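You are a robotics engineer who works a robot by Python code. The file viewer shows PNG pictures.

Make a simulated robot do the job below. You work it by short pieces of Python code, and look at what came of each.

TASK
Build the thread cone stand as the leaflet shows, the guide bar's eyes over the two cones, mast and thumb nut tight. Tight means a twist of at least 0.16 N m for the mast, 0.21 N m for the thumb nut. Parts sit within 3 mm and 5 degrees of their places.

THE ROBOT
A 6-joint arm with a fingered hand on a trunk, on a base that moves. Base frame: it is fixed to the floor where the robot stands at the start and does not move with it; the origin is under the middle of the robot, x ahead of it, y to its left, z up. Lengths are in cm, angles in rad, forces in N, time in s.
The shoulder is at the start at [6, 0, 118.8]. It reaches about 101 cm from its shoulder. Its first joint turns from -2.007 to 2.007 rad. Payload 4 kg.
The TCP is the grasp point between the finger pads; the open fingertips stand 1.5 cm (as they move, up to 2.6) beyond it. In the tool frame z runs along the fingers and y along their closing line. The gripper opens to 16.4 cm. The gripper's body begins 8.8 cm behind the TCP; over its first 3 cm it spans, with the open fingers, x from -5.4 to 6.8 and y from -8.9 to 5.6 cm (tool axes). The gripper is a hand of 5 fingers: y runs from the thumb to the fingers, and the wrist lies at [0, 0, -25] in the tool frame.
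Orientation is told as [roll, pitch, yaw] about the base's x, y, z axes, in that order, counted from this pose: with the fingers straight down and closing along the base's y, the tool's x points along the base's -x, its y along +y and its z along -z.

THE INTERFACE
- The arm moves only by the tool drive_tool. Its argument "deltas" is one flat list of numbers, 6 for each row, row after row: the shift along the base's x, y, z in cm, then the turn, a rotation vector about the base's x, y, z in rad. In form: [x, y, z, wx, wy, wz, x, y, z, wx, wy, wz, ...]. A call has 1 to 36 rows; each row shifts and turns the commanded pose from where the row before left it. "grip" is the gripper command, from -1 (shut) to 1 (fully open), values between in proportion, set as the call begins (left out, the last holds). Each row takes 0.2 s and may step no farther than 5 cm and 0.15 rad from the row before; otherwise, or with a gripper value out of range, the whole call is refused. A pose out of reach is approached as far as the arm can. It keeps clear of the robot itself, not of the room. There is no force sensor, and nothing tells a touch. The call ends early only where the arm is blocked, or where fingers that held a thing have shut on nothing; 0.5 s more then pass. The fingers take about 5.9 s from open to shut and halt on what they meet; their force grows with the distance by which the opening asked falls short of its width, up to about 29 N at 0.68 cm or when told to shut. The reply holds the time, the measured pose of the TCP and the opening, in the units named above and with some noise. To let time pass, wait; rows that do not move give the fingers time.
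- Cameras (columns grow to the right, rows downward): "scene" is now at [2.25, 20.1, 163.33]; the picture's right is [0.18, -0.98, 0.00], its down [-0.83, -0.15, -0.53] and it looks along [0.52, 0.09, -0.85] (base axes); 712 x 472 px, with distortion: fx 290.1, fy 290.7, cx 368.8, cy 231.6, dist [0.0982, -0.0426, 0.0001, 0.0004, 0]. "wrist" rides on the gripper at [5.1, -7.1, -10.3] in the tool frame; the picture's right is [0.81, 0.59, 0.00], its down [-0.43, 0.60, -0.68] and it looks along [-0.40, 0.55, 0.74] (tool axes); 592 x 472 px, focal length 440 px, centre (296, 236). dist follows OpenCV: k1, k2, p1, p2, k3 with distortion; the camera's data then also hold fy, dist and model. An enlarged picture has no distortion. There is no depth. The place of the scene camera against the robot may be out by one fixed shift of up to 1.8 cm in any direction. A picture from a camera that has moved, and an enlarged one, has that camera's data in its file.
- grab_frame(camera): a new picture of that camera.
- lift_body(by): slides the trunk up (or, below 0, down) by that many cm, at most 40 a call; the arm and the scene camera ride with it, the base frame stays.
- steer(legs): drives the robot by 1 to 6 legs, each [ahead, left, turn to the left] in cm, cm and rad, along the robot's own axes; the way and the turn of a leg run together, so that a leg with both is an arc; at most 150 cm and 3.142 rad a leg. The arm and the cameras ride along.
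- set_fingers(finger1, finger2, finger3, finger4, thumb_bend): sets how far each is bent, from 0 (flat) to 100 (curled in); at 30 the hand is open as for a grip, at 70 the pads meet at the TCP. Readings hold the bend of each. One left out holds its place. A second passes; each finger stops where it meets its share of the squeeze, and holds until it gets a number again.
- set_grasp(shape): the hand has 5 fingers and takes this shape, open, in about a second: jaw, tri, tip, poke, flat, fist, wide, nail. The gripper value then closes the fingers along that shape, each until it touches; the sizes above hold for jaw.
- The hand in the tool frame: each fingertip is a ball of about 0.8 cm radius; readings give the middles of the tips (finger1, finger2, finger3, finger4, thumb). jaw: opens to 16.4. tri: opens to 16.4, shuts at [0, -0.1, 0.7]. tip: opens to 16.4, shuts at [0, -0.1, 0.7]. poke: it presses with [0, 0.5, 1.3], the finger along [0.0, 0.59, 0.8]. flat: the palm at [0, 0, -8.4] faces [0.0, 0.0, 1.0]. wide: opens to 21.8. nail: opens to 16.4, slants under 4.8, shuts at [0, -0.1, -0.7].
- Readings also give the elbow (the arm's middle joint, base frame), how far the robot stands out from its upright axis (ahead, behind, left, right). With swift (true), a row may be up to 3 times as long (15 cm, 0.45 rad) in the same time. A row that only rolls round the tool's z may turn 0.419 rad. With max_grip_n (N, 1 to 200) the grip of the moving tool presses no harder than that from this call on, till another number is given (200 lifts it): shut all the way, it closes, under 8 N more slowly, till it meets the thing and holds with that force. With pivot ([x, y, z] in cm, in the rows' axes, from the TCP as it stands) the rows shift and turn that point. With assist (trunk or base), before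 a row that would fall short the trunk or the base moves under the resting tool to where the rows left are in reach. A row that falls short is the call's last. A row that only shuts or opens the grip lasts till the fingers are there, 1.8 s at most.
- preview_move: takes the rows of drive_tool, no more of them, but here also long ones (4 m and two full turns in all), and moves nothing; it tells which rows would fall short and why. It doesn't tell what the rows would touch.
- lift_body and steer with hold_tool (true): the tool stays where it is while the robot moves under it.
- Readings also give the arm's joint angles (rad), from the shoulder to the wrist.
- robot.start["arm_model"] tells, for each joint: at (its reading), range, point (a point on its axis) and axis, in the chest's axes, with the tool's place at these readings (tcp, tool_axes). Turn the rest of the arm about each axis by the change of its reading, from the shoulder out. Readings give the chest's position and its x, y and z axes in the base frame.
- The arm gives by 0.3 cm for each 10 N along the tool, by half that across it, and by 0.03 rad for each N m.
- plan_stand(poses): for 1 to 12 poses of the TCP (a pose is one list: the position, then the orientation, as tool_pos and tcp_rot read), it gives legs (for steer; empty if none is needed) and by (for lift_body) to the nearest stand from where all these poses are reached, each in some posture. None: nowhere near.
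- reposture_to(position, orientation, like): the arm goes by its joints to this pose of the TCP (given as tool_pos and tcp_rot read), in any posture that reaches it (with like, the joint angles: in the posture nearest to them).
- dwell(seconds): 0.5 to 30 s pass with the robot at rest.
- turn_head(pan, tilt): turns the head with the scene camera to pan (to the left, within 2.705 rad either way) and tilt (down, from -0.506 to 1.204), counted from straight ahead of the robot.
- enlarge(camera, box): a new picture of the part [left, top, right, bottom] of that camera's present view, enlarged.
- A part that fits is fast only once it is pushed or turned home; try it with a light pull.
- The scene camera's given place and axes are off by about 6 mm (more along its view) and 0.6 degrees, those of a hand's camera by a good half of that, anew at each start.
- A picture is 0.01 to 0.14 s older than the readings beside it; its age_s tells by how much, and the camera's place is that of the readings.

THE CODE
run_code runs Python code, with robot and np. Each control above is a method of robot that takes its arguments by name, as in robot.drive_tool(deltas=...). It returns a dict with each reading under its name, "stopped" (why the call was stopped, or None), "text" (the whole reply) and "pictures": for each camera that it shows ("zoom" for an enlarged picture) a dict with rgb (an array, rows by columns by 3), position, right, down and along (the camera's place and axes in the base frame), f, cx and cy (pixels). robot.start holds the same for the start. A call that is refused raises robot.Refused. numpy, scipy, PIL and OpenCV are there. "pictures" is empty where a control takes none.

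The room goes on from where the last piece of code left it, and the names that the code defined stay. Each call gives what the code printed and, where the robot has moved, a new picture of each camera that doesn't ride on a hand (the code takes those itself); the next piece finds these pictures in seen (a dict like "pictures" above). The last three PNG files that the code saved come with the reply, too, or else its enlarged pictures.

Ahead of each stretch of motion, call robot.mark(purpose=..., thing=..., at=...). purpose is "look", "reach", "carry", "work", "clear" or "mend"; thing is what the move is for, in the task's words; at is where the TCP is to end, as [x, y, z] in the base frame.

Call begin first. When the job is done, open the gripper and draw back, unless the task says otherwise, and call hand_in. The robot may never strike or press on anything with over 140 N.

Request:
begin()

```text
The code runs in /workdir/runs/start0.
clock: 0.0
tool_pos: [52.81, -7.27, 108.64]
tcp_rot: [0.001, 0.002, 0.0]
grip_width: 16.41
shape: jaw
bend: [30.0, 30.0, 30.0, 30.0, 30.0]
fingertips: [[8.51, -2.82, 0.72], [5.27, 7.32, 0.7], [-5.32, 7.27, 0.77], [-8.52, -2.75, 0.72], [-0.02, -9.06, 0.72]]
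joint angles: [0.155, 0.215, 0.0, 1.93, 0.0, 0.997, -1.726]
elbow: [17.0, -1.62, 152.47]
trunk travel left (down, up): [-71.6, 27.4]
robot x, y, heading: [-0.21, 0.31, -0.006]
stands out: [62.6, 30.8, 30.8, 30.8]
chest position: [0.21, 0.12, 118.99]
chest axes: [[1.0, 0.0, -0.0012], [0.0, 1.0, -0.0006], [0.0012, 0.0006, 1.0]]
head pan, tilt: [0.178, 1.007]
at 0 s; pictures: scene
```

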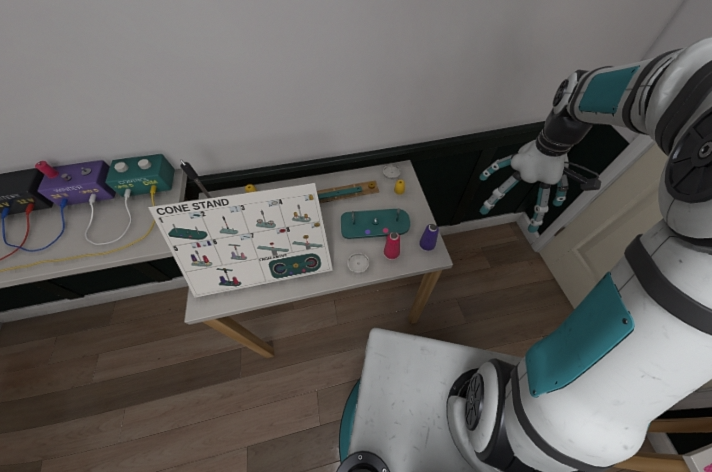

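```python
from PIL import Image
def sv(p,name,scale=1):
    im=Image.fromarray(np.asarray(p['rgb']).astype(np.uint8))
    if scale!=1: im=im.resize((int(im.width*scale),int(im.height*scale)),Image.LANCZOS)
    im.save(name)
r=robot.enlarge(camera='scene',box=[145,175,340,305]); z1=r['pictures']['zoom']; sv(z1,'a.png',1.6)
print({k:v for k,v in z1.items() if k!='rgb'}, z1['rgb'].shape)
r=robot.enlarge(camera='scene',box=[310,155,460,285]); z2=r['pictures']['zoom']; sv(z2,'b.png',1.6)
r=robot.enlarge(camera='scene',box=[165,145,335,225]); z3=r['pictures']['zoom']; sv(z3,'c.png',1.6)
print(r['text'])
print(robot.start.keys()); print(robot.start['arm_model'])
print({k:v for k,v in robot.start['pictures']['scene'].items() if k!='rgb'})
```

```text
{'position': array([  2.25,  20.1 , 163.33]), 'right': array([ 1.779e-01, -9.841e-01,  4.000e-04]), 'down': array([-0.8325, -0.1507, -0.5332]), 'along': array([ 0.5248,  0.0945, -0.846 ]), 'f': 1067.6, 'cx': 804.5, 'cy': 206.8, 'age_s': 0.088} (475, 712, 3)
4.36 times; it has an f, cx and cy of its own
dict_keys(['stopped', 'text', 'clock', 'tool_pos', 'tcp_rot', 'grip_width', 'shape', 'bend', 'fingertips', 'joint angles', 'elbow', 'trunk travel left (down, up)', 'robot x, y, heading', 'stands out', 'chest position', 'chest axes', 'head pan, tilt', 'pictures', 'arm_model'])
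{'at': [0.15568, 0.21398, 0.0, 1.93068, -0.00017, 0.99693, -1.72648], 'range': [[-1.95477, 1.95477], [-0.31416, 2.70526], [0.0, 0.0], [0.03491, 2.56563], [-2.86234, 2.86234], [-1.41372, 1.41372], [-3.00197, 3.00197]], 'point': [[5.87, -0.07, -9.96], [5.86, -0.07, 0.04], [8.07, -0.43, 10.38], [16.99, -1.85, 33.7], [29.81, -3.86, 29.96], [52.63, -7.43, 15.06], [52.64, -7.42, 8.06]], 'axis': [[0.0012, 0.0006, -1.0], [0.1551, 0.9879, 0.0008], [0.0, 0.0, 0.0], [0.1551, 0.9879, 0.0008], [0.8303, -0.1299, -0.542], [0.155, 0.9879, 0.0007], [0.0012, 0.0005, -1.0]], 'slides': [False, False, False, False, False, False, False], 'tcp': [52.66, -7.41, -9.94], 'tool_axes': [[-1.0, 0.0, -0.0012], [0.0, 1.0, 0.0005], [0.0012, 0.0005, -1.0]]}
{'position': array([  2.25,  20.1 , 163.33]), 'right': array([ 1.779e-01, -9.841e-01,  4.000e-04]), 'down': array([-0.8325, -0.1507, -0.5332]), 'along': array([ 0.5248,  0.0945, -0.846 ]), 'f': 290.1, 'cx': 368.8, 'cy': 231.6, 'fy': 290.7, 'dist': array([ 0.0982, -0.0426,  0.0001,  0.0004,  0.    ]), 'model': 'radial', 'age_s': 0.088}
at 0 s; pictures: a.png, b.png, c.png
```

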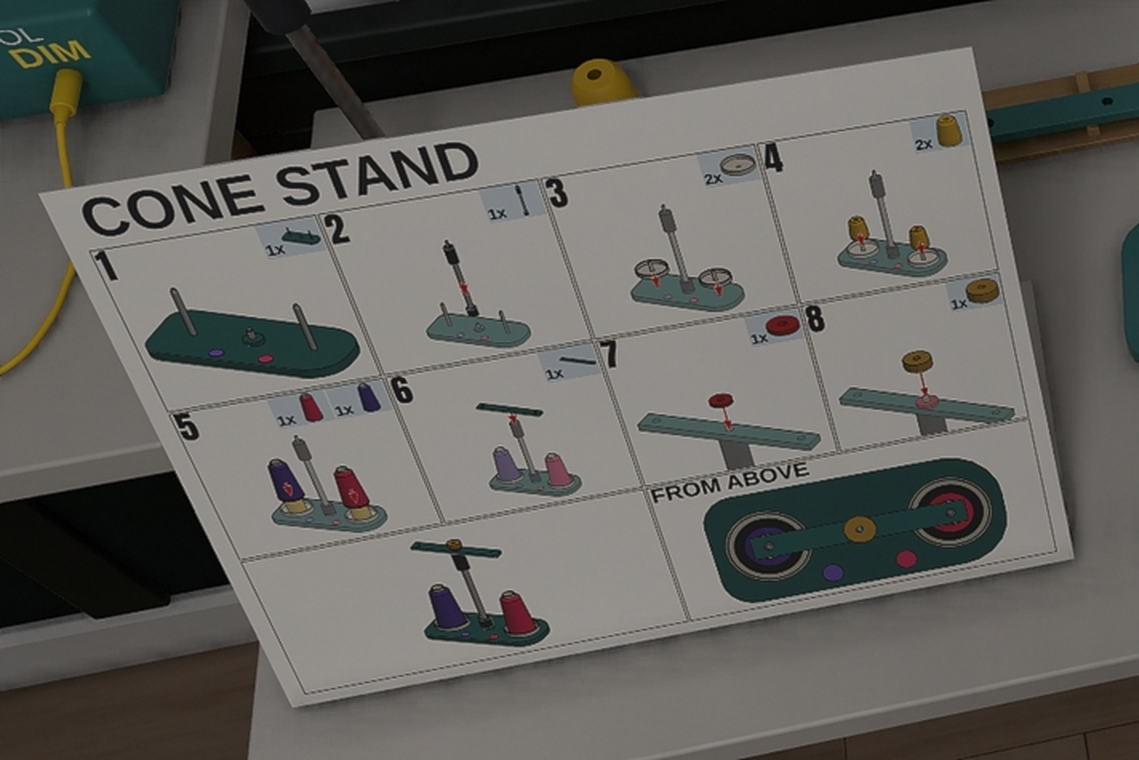

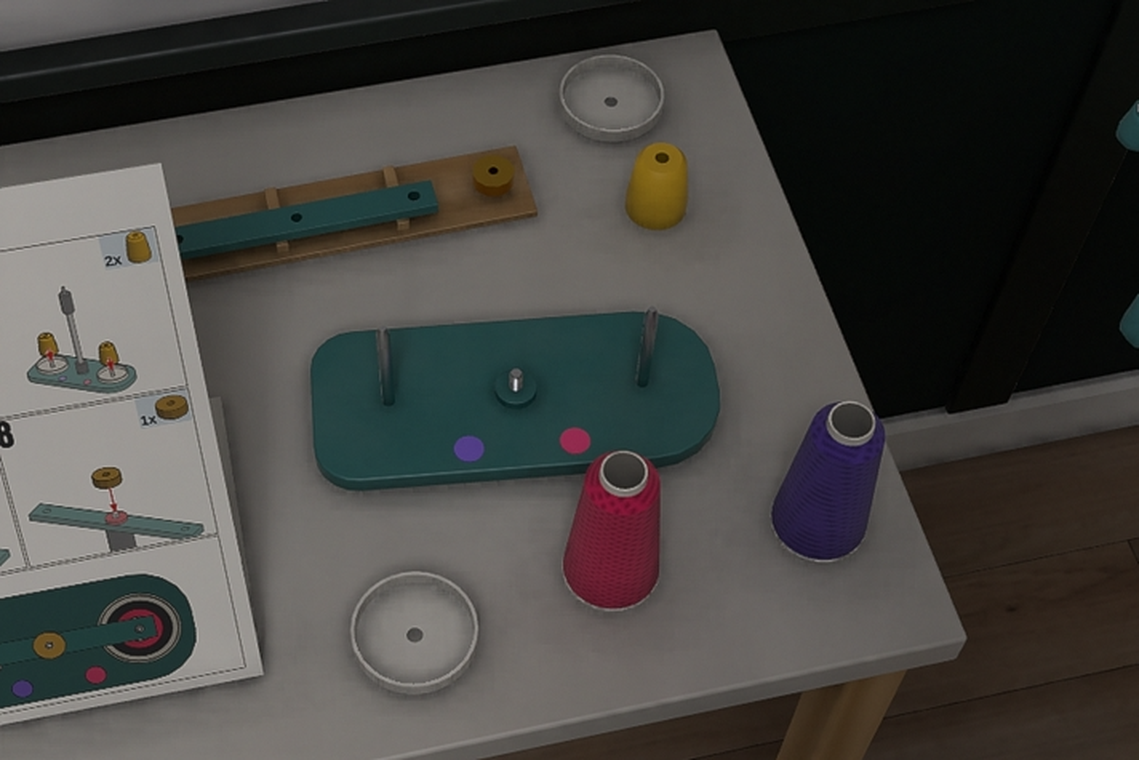

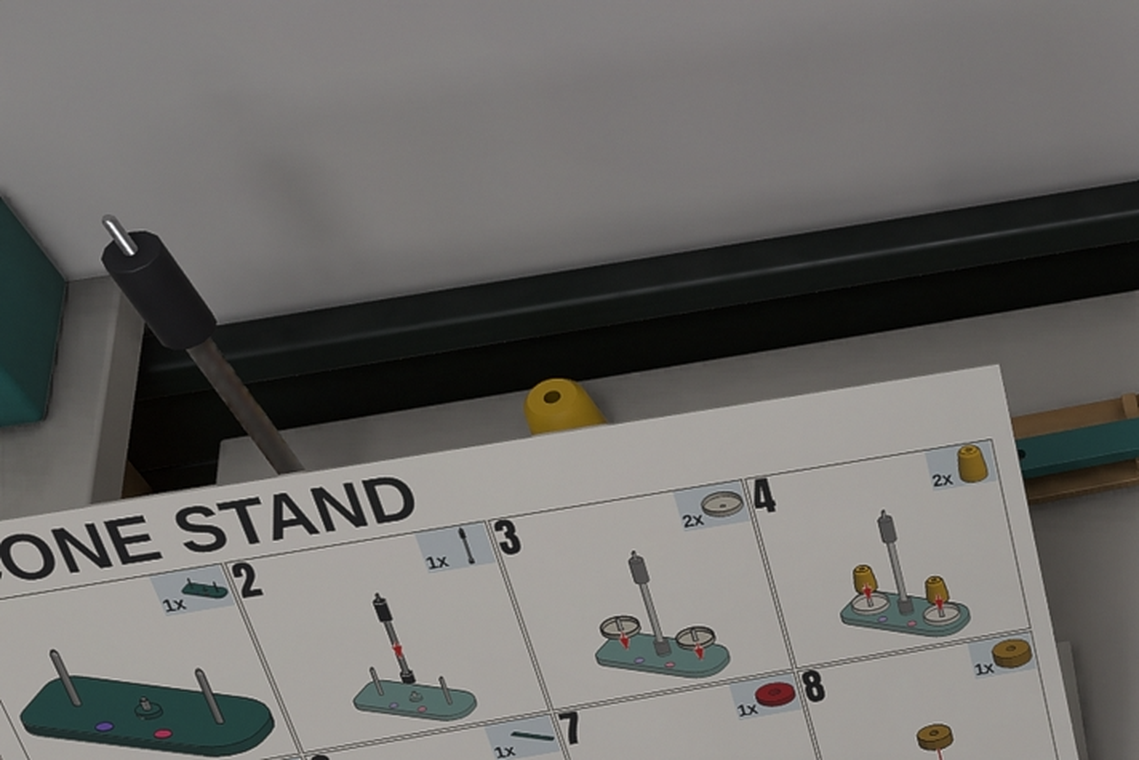

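```python
def zoom(box,name=None,cam='scene',scale=1.6):
    r=robot.enlarge(camera=cam,box=[int(round(b)) for b in box]); z=r['pictures']['zoom']
    if name: sv(z,name,scale)
    return z
zoom([155,200,255,266],'a.png',scale=2);zoom([235,188,335,254],'b.png',scale=2);zoom([175,235,275,301],'c.png',scale=2)
```

```text
at 0 s; pictures: a.png, b.png, c.png
```

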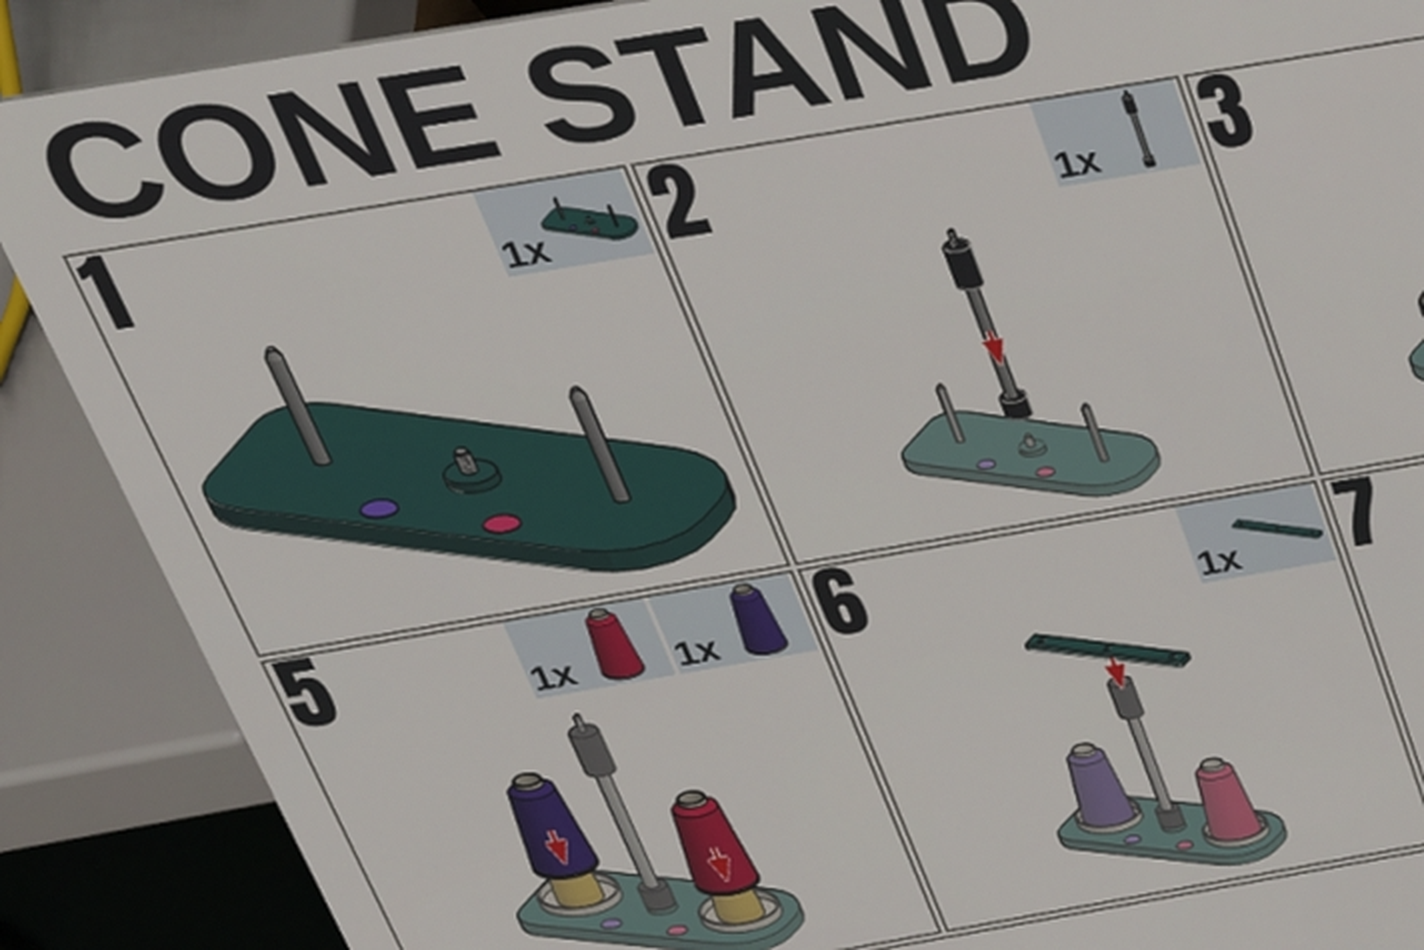

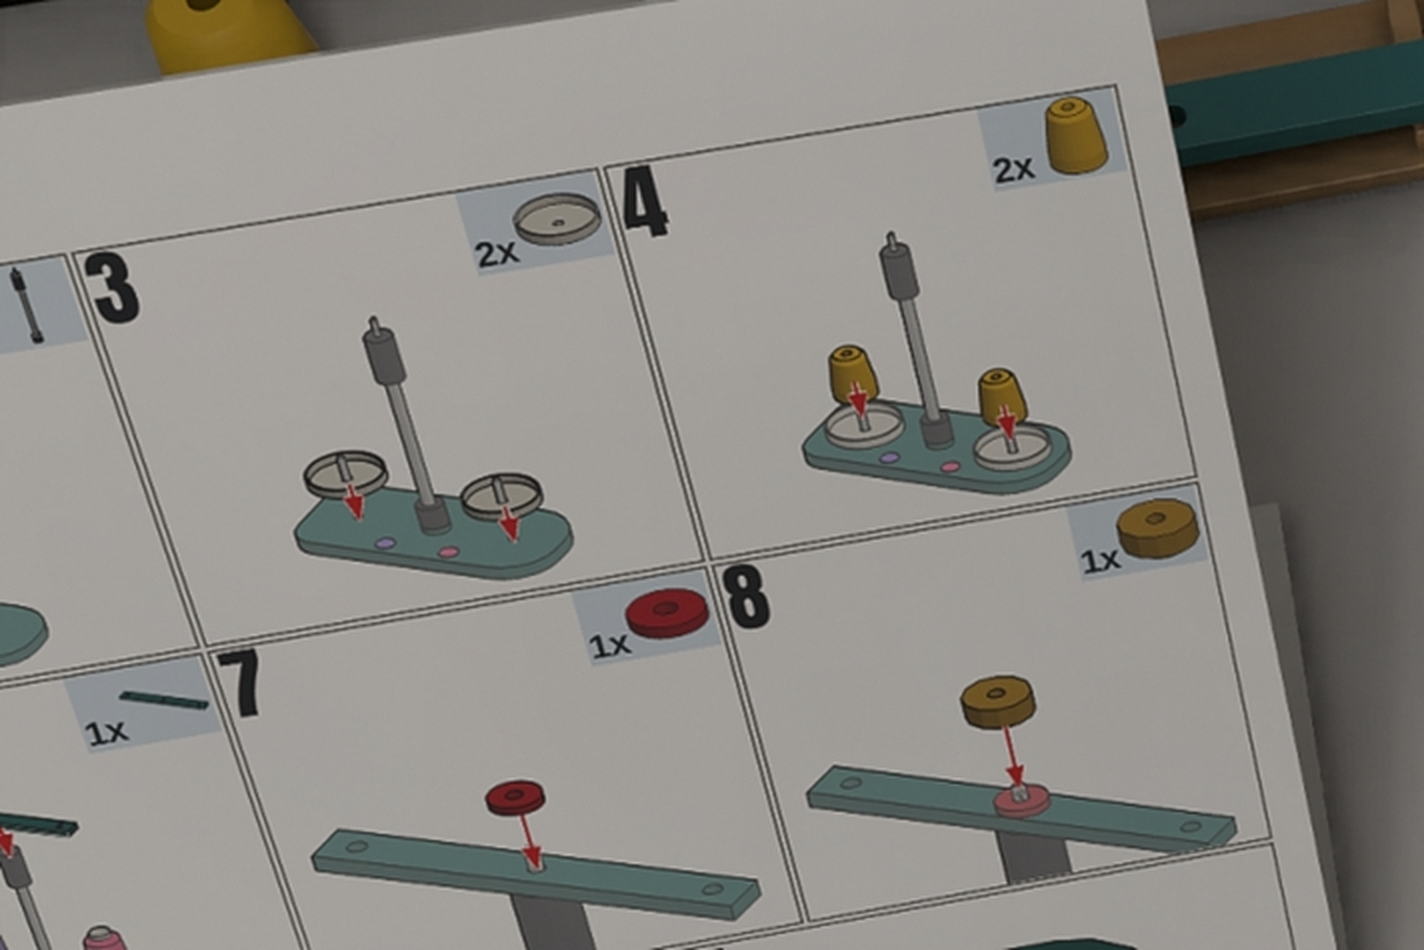

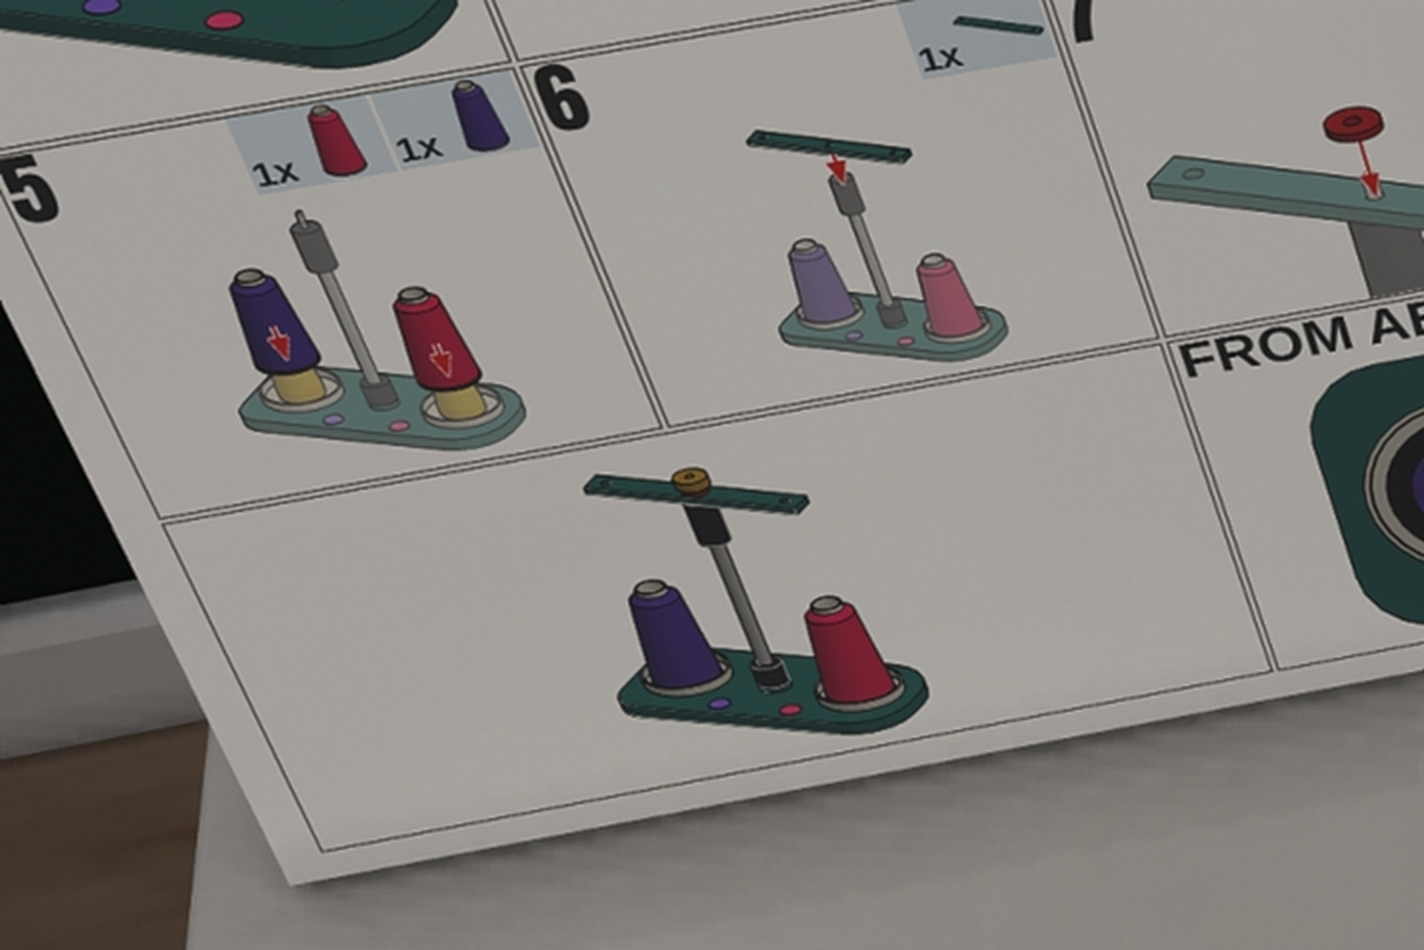

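```python
r=robot.grab_frame(camera='wrist'); w0=r['pictures']['wrist']; sv(w0,'a.png',2)
print({k:v for k,v in w0.items() if k!='rgb'})
r=robot.grab_frame(camera='scene'); s0=r['pictures']['scene']; sv(s0,'b.png',2)
zoom([255,240,335,293],'c.png',scale=1.6)
```

```text
{'position': array([ 47.88, -14.38, 118.97]), 'right': array([-0.8096,  0.587 ,  0.002 ]), 'down': array([0.4334, 0.5955, 0.6764]), 'along': array([ 0.3959,  0.5484, -0.7365]), 'f': 439.9, 'cx': 296.0, 'cy': 236.0, 'age_s': 0.098}
at 0 s; pictures: a.png, b.png, c.png
```

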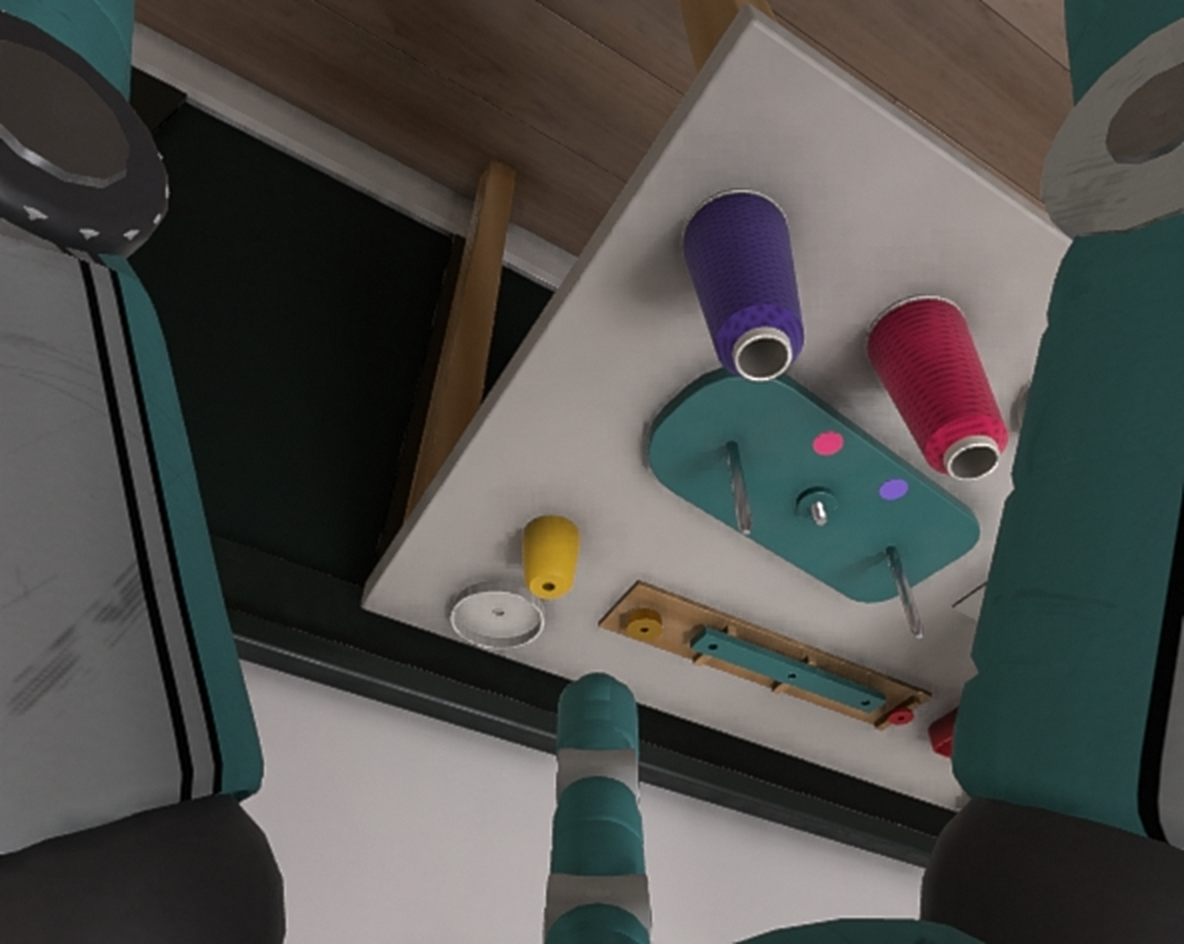

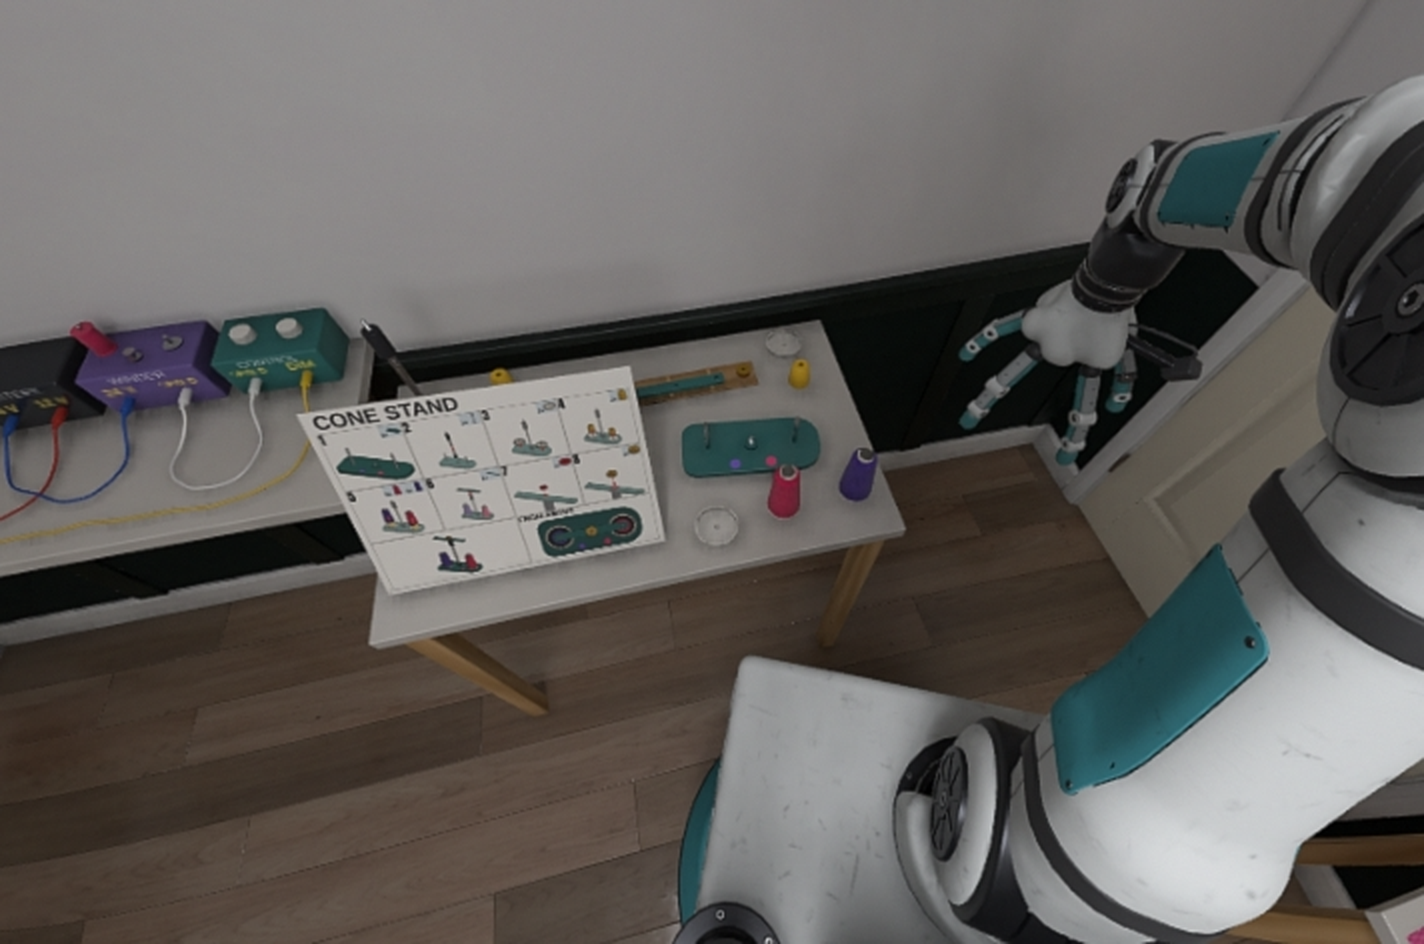

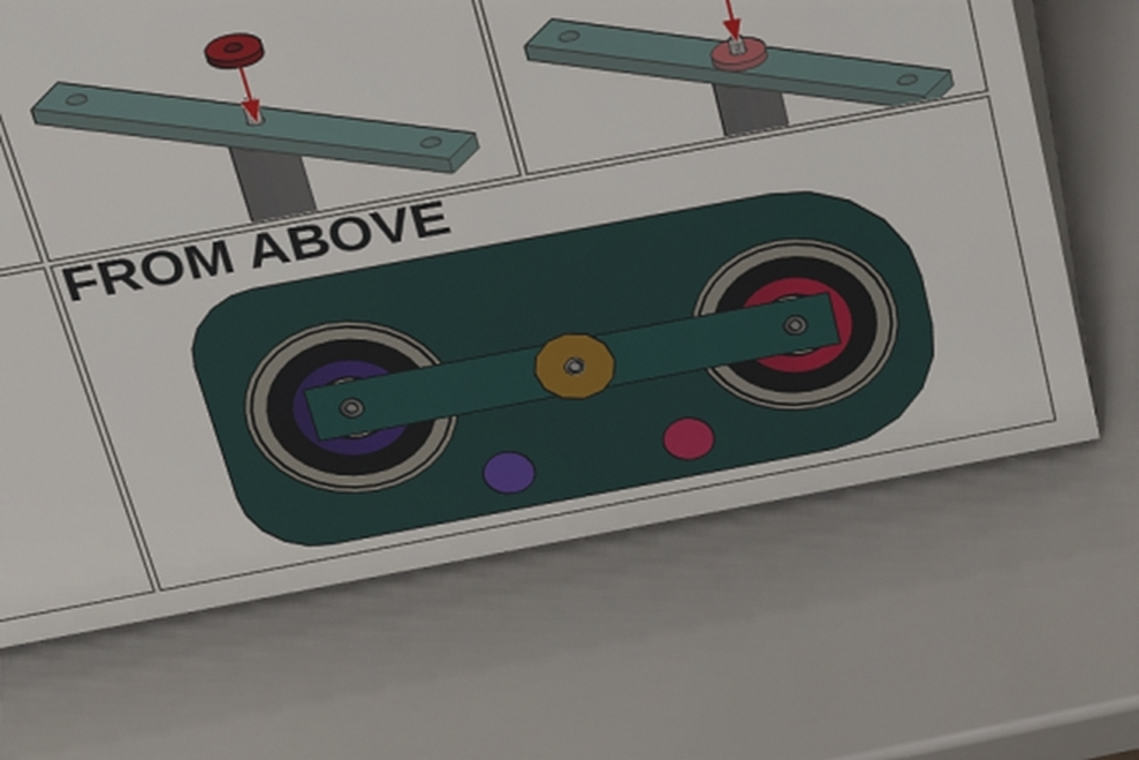

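```python
import cv2, pickle
from scipy.spatial.transform import Rotation as Rot
def ray(p,u,v):
    if 'dist' in p and p['dist'] is not None:
        K=np.array([[p['f'],0,p['cx']],[0,p.get('fy',p['f']),p['cy']],[0,0,1]])
        x,y=cv2.undistortPoints(np.array([[[u,v]]],float),K,np.array(p['dist'],float))[0,0]
    else: x=(u-p['cx'])/p['f']; y=(v-p['cy'])/p.get('fy',p['f'])
    d=np.array(p['along'])+x*np.array(p['right'])+y*np.array(p['down'])
    return np.array(p['position'],float), d/np.linalg.norm(d)
def atz(p,u,v,z):
    o,d=ray(p,u,v); return o+d*(z-o[2])/d[2]
def tri(*obs):
    A=np.zeros((3,3));b=np.zeros(3);R=[ray(*o) for o in obs]
    for o,d in R:
        M=np.eye(3)-np.outer(d,d);A+=M;b+=M@o
    X=np.linalg.solve(A,b)
    return X,[round(float(np.linalg.norm(np.cross(X-o,d))),3) for o,d in R]
def proj(p,X):
    X=np.atleast_2d(X)-np.array(p['position']);x=X@np.array(p['right']);y=X@np.array(p['down']);z=X@np.array(p['along'])
    x=x/z;y=y/z
    if 'dist' in p and p['dist'] is not None:
        k1,k2,p1,p2,k3=p['dist'];r2=x*x+y*y;s=1+k1*r2+k2*r2*r2+k3*r2**3
        x,y=x*s+2*p1*x*y+p2*(r2+2*x*x),y*s+p1*(r2+2*y*y)+2*p2*x*y
    return np.c_[p['cx']+p['f']*x,p['cy']+p.get('fy',p['f'])*y]
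np.set_printoptions(precision=3,suppress=True,linewidth=150)
wz1=zoom([315,180,495,330],'a.png','wrist',2)
wz2=zoom([215,245,365,345],'b.png','wrist',2)
wz3=zoom([380,310,490,400],'c.png','wrist',2)
print(wz1['rgb'].shape,wz2['rgb'].shape,wz3['rgb'].shape)
```

```text
(472, 592, 3) (472, 592, 3) (472, 592, 3)
at 0 s; pictures: a.png, b.png, c.png
```

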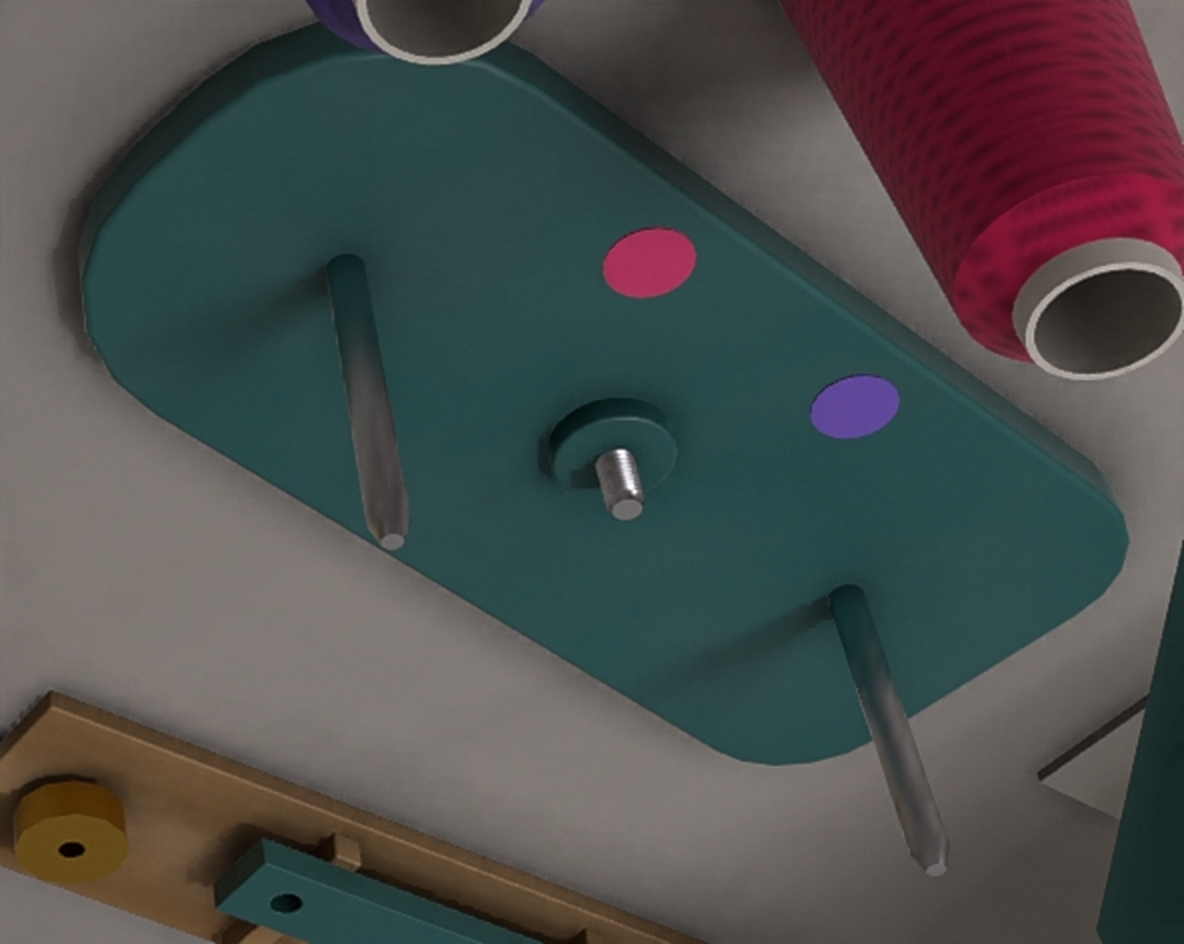

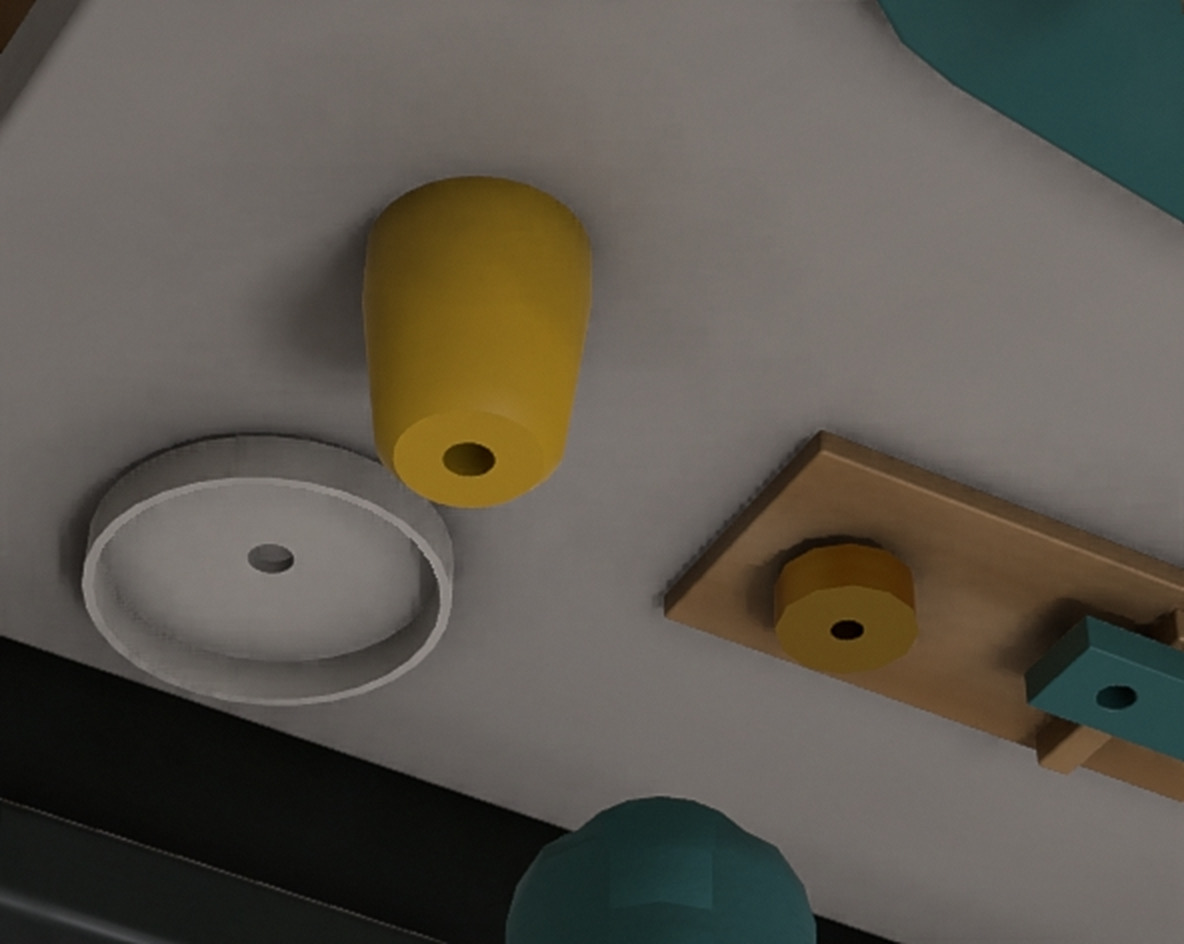

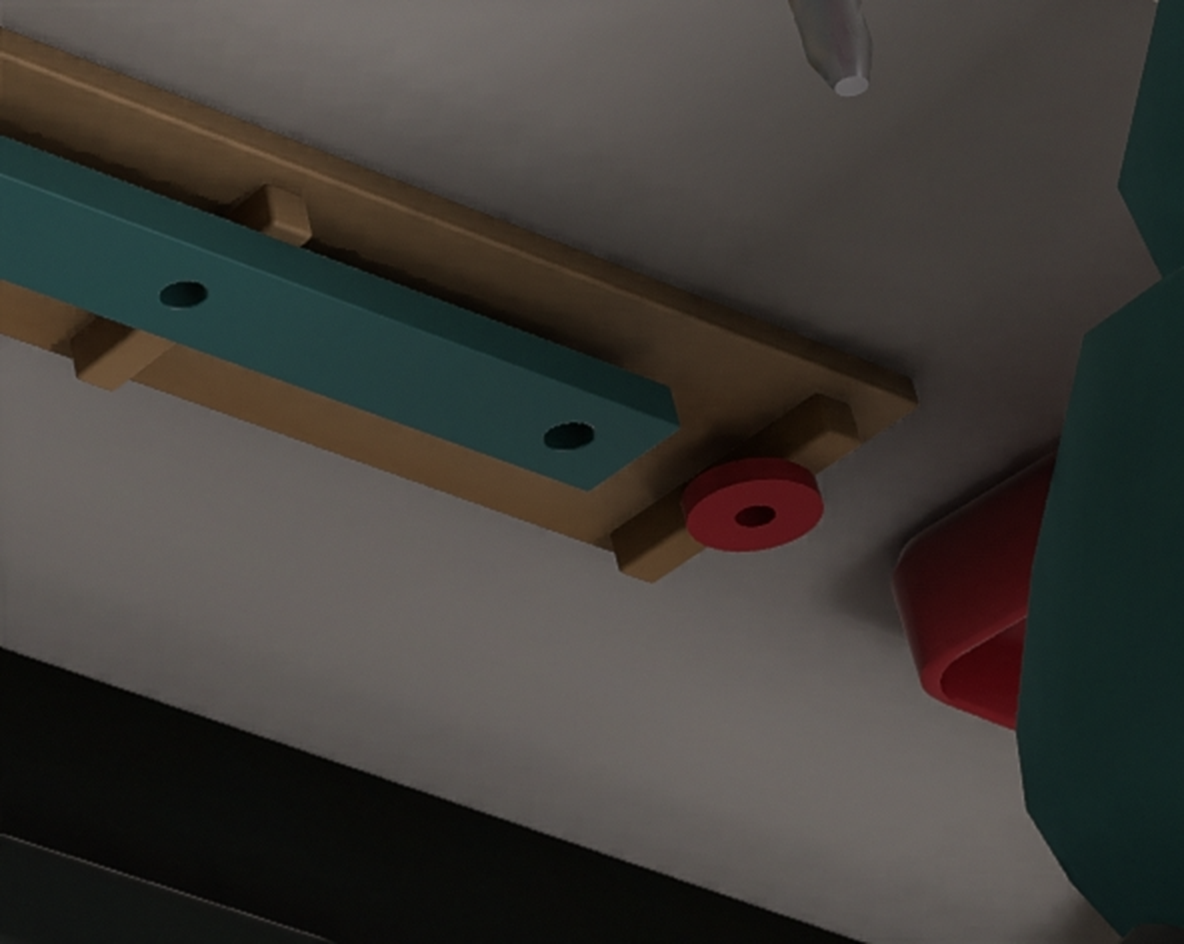

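```python
sz1=zoom([330,190,448,268],'a.png','scene',2)
sz2=zoom([310,150,428,228],'b.png','scene',2)
sz3=zoom([335,215,453,293],'c.png','scene',2)
print(sz1['rgb'].shape)
```

```text
(475, 712, 3)
at 0 s; pictures: a.png, b.png, c.png
```

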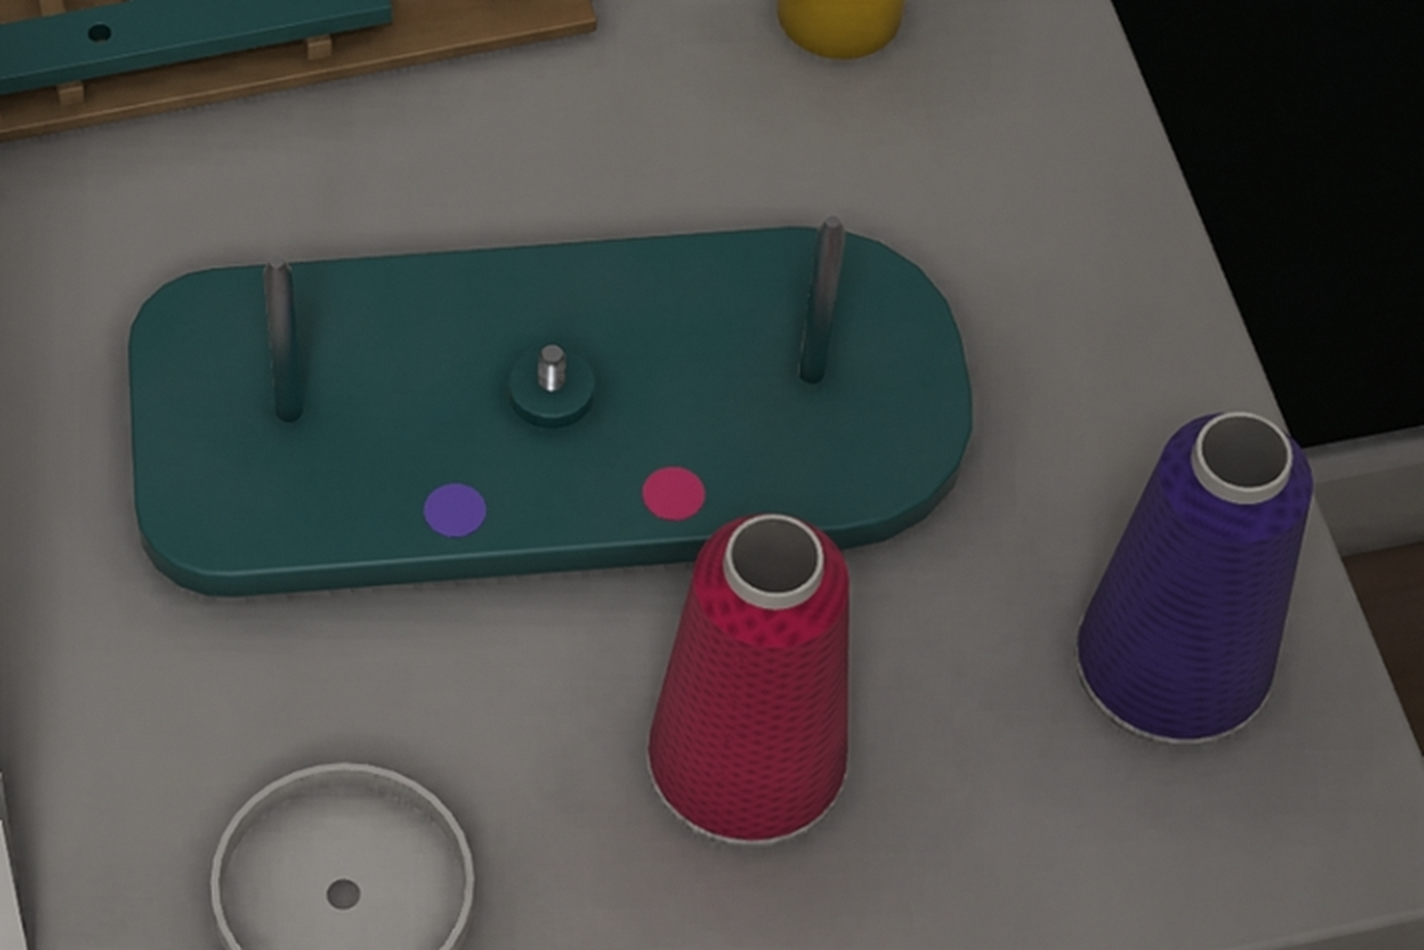

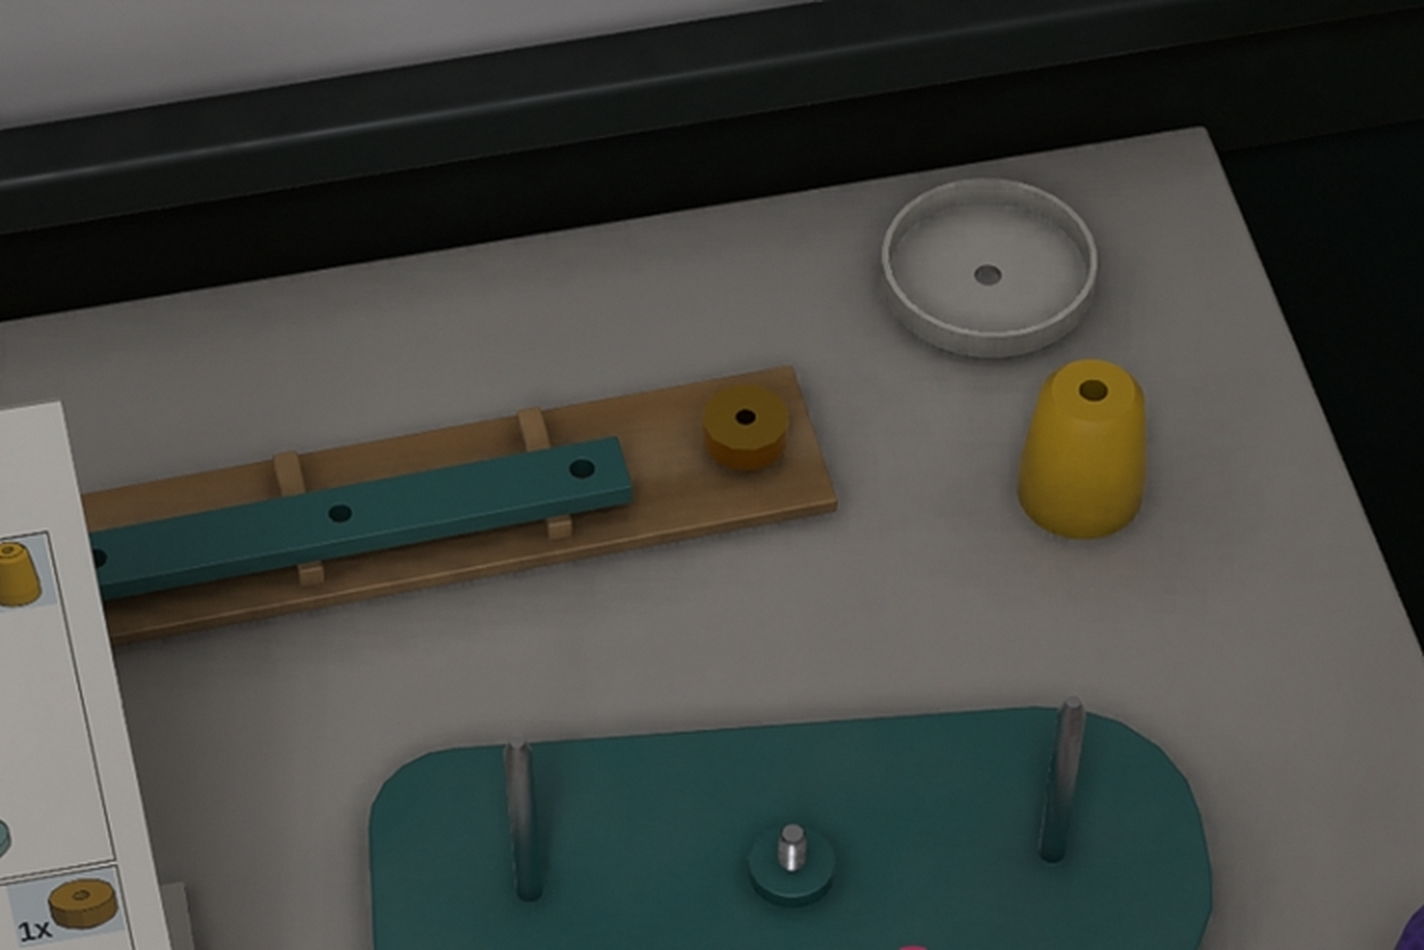

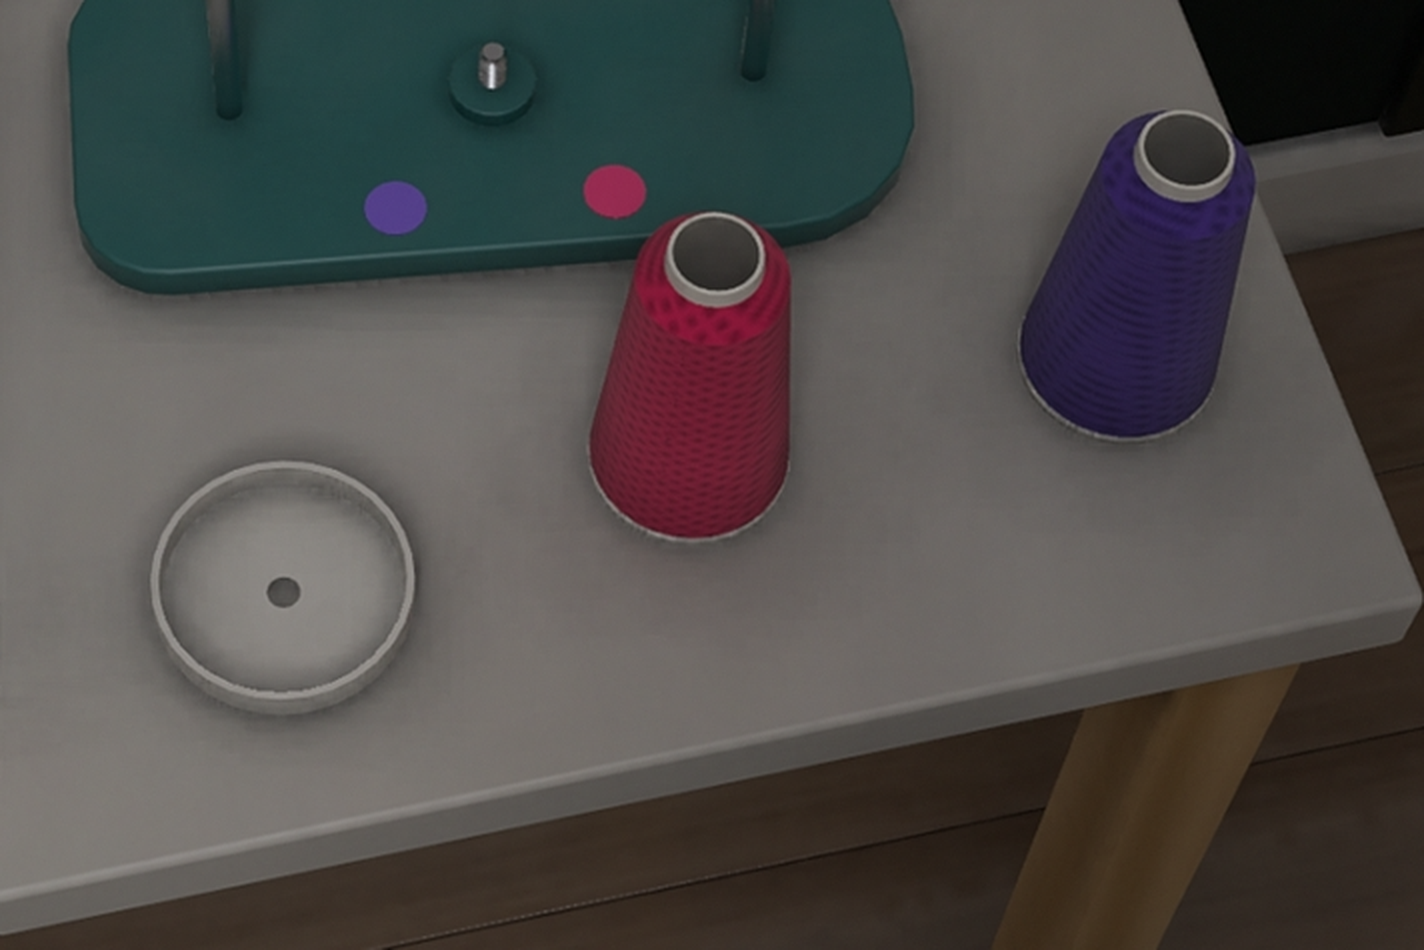

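```python
def O(p,U,V,s=2): return (p,U/s,V/s)
pts0={
'stud':[O(wz1,626,509),O(sz1,552,354)],
'pinR':[O(wz1,392,541),O(sz1,833,222)],
'pinL':[O(wz1,935,870),O(sz1,277,265)],
'dotR':[O(wz1,649.5,262.5),O(sz1,674,493)],
'dotP':[O(wz1,855,406.5),O(sz1,455,510)],
'nut':[O(wz2,847,629.5),O(sz2,745.5,416.5)],
'ad1':[O(wz2,469,459),O(sz2,1093,390)],
'dish2':[O(wz2,270.5,558.5),O(sz2,987.5,274.5)],
'barR':[O(wz2,1116.5,697),O(sz2,582,468.5)],
'barC':[O(wz3,183.5,294.5),O(sz2,340,513)],
'coneP':[O(w0,762,356),O(sz1,1244,451)],
'coneR':[O(w0,972,460),O(sz1,775,555)],
'tabFR':[O(w0,362,605),O(sz2,1205,127)],
'tabNR':[O(w0,753,18),O(sz3,1418,592)],
'tray1':[O(wz2,824,448),O(sz2,837,499)],
'tray2':[O(wz2,665,615),O(sz2,793,366)],
}
P={}
for k,v in pts0.items():
    X,e=tri(*v);P[k]=X;print(k,X,e)
print(np.linalg.norm(P['pinR']-P['pinL']))
```

```text
stud [60.104 28.053 78.806] [0.153, 0.153]
pinR [62.26  20.564 84.22 ] [0.113, 0.113]
pinL [57.949 35.547 84.385] [0.084, 0.084]
dotR [57.174 23.906 76.888] [0.188, 0.188]
dotP [55.421 30.061 76.952] [0.191, 0.191]
nut [76.794 32.372 77.462] [0.174, 0.174]
ad1 [77.524 21.489 80.139] [0.137, 0.137]
dish2 [86.002 25.693 75.692] [0.172, 0.172]
barR [73.518 37.057 77.707] [0.176, 0.176]
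barC [70.299 44.15  77.786] [0.189, 0.189]
coneP [55.292  8.995 86.075] [0.166, 0.166]
coneR [49.799 20.653 86.259] [0.186, 0.186]
tabFR [94.664 19.205 75.188] [0.248, 0.248]
tabNR [49.139 -0.005 75.134] [0.4, 0.4]
tray1 [75.067 29.066 76.037] [0.219, 0.219]
tray2 [80.464 31.416 76.046] [0.175, 0.175]
15.59095155955337
at 0 s; pictures: none, as the robot has not moved
```

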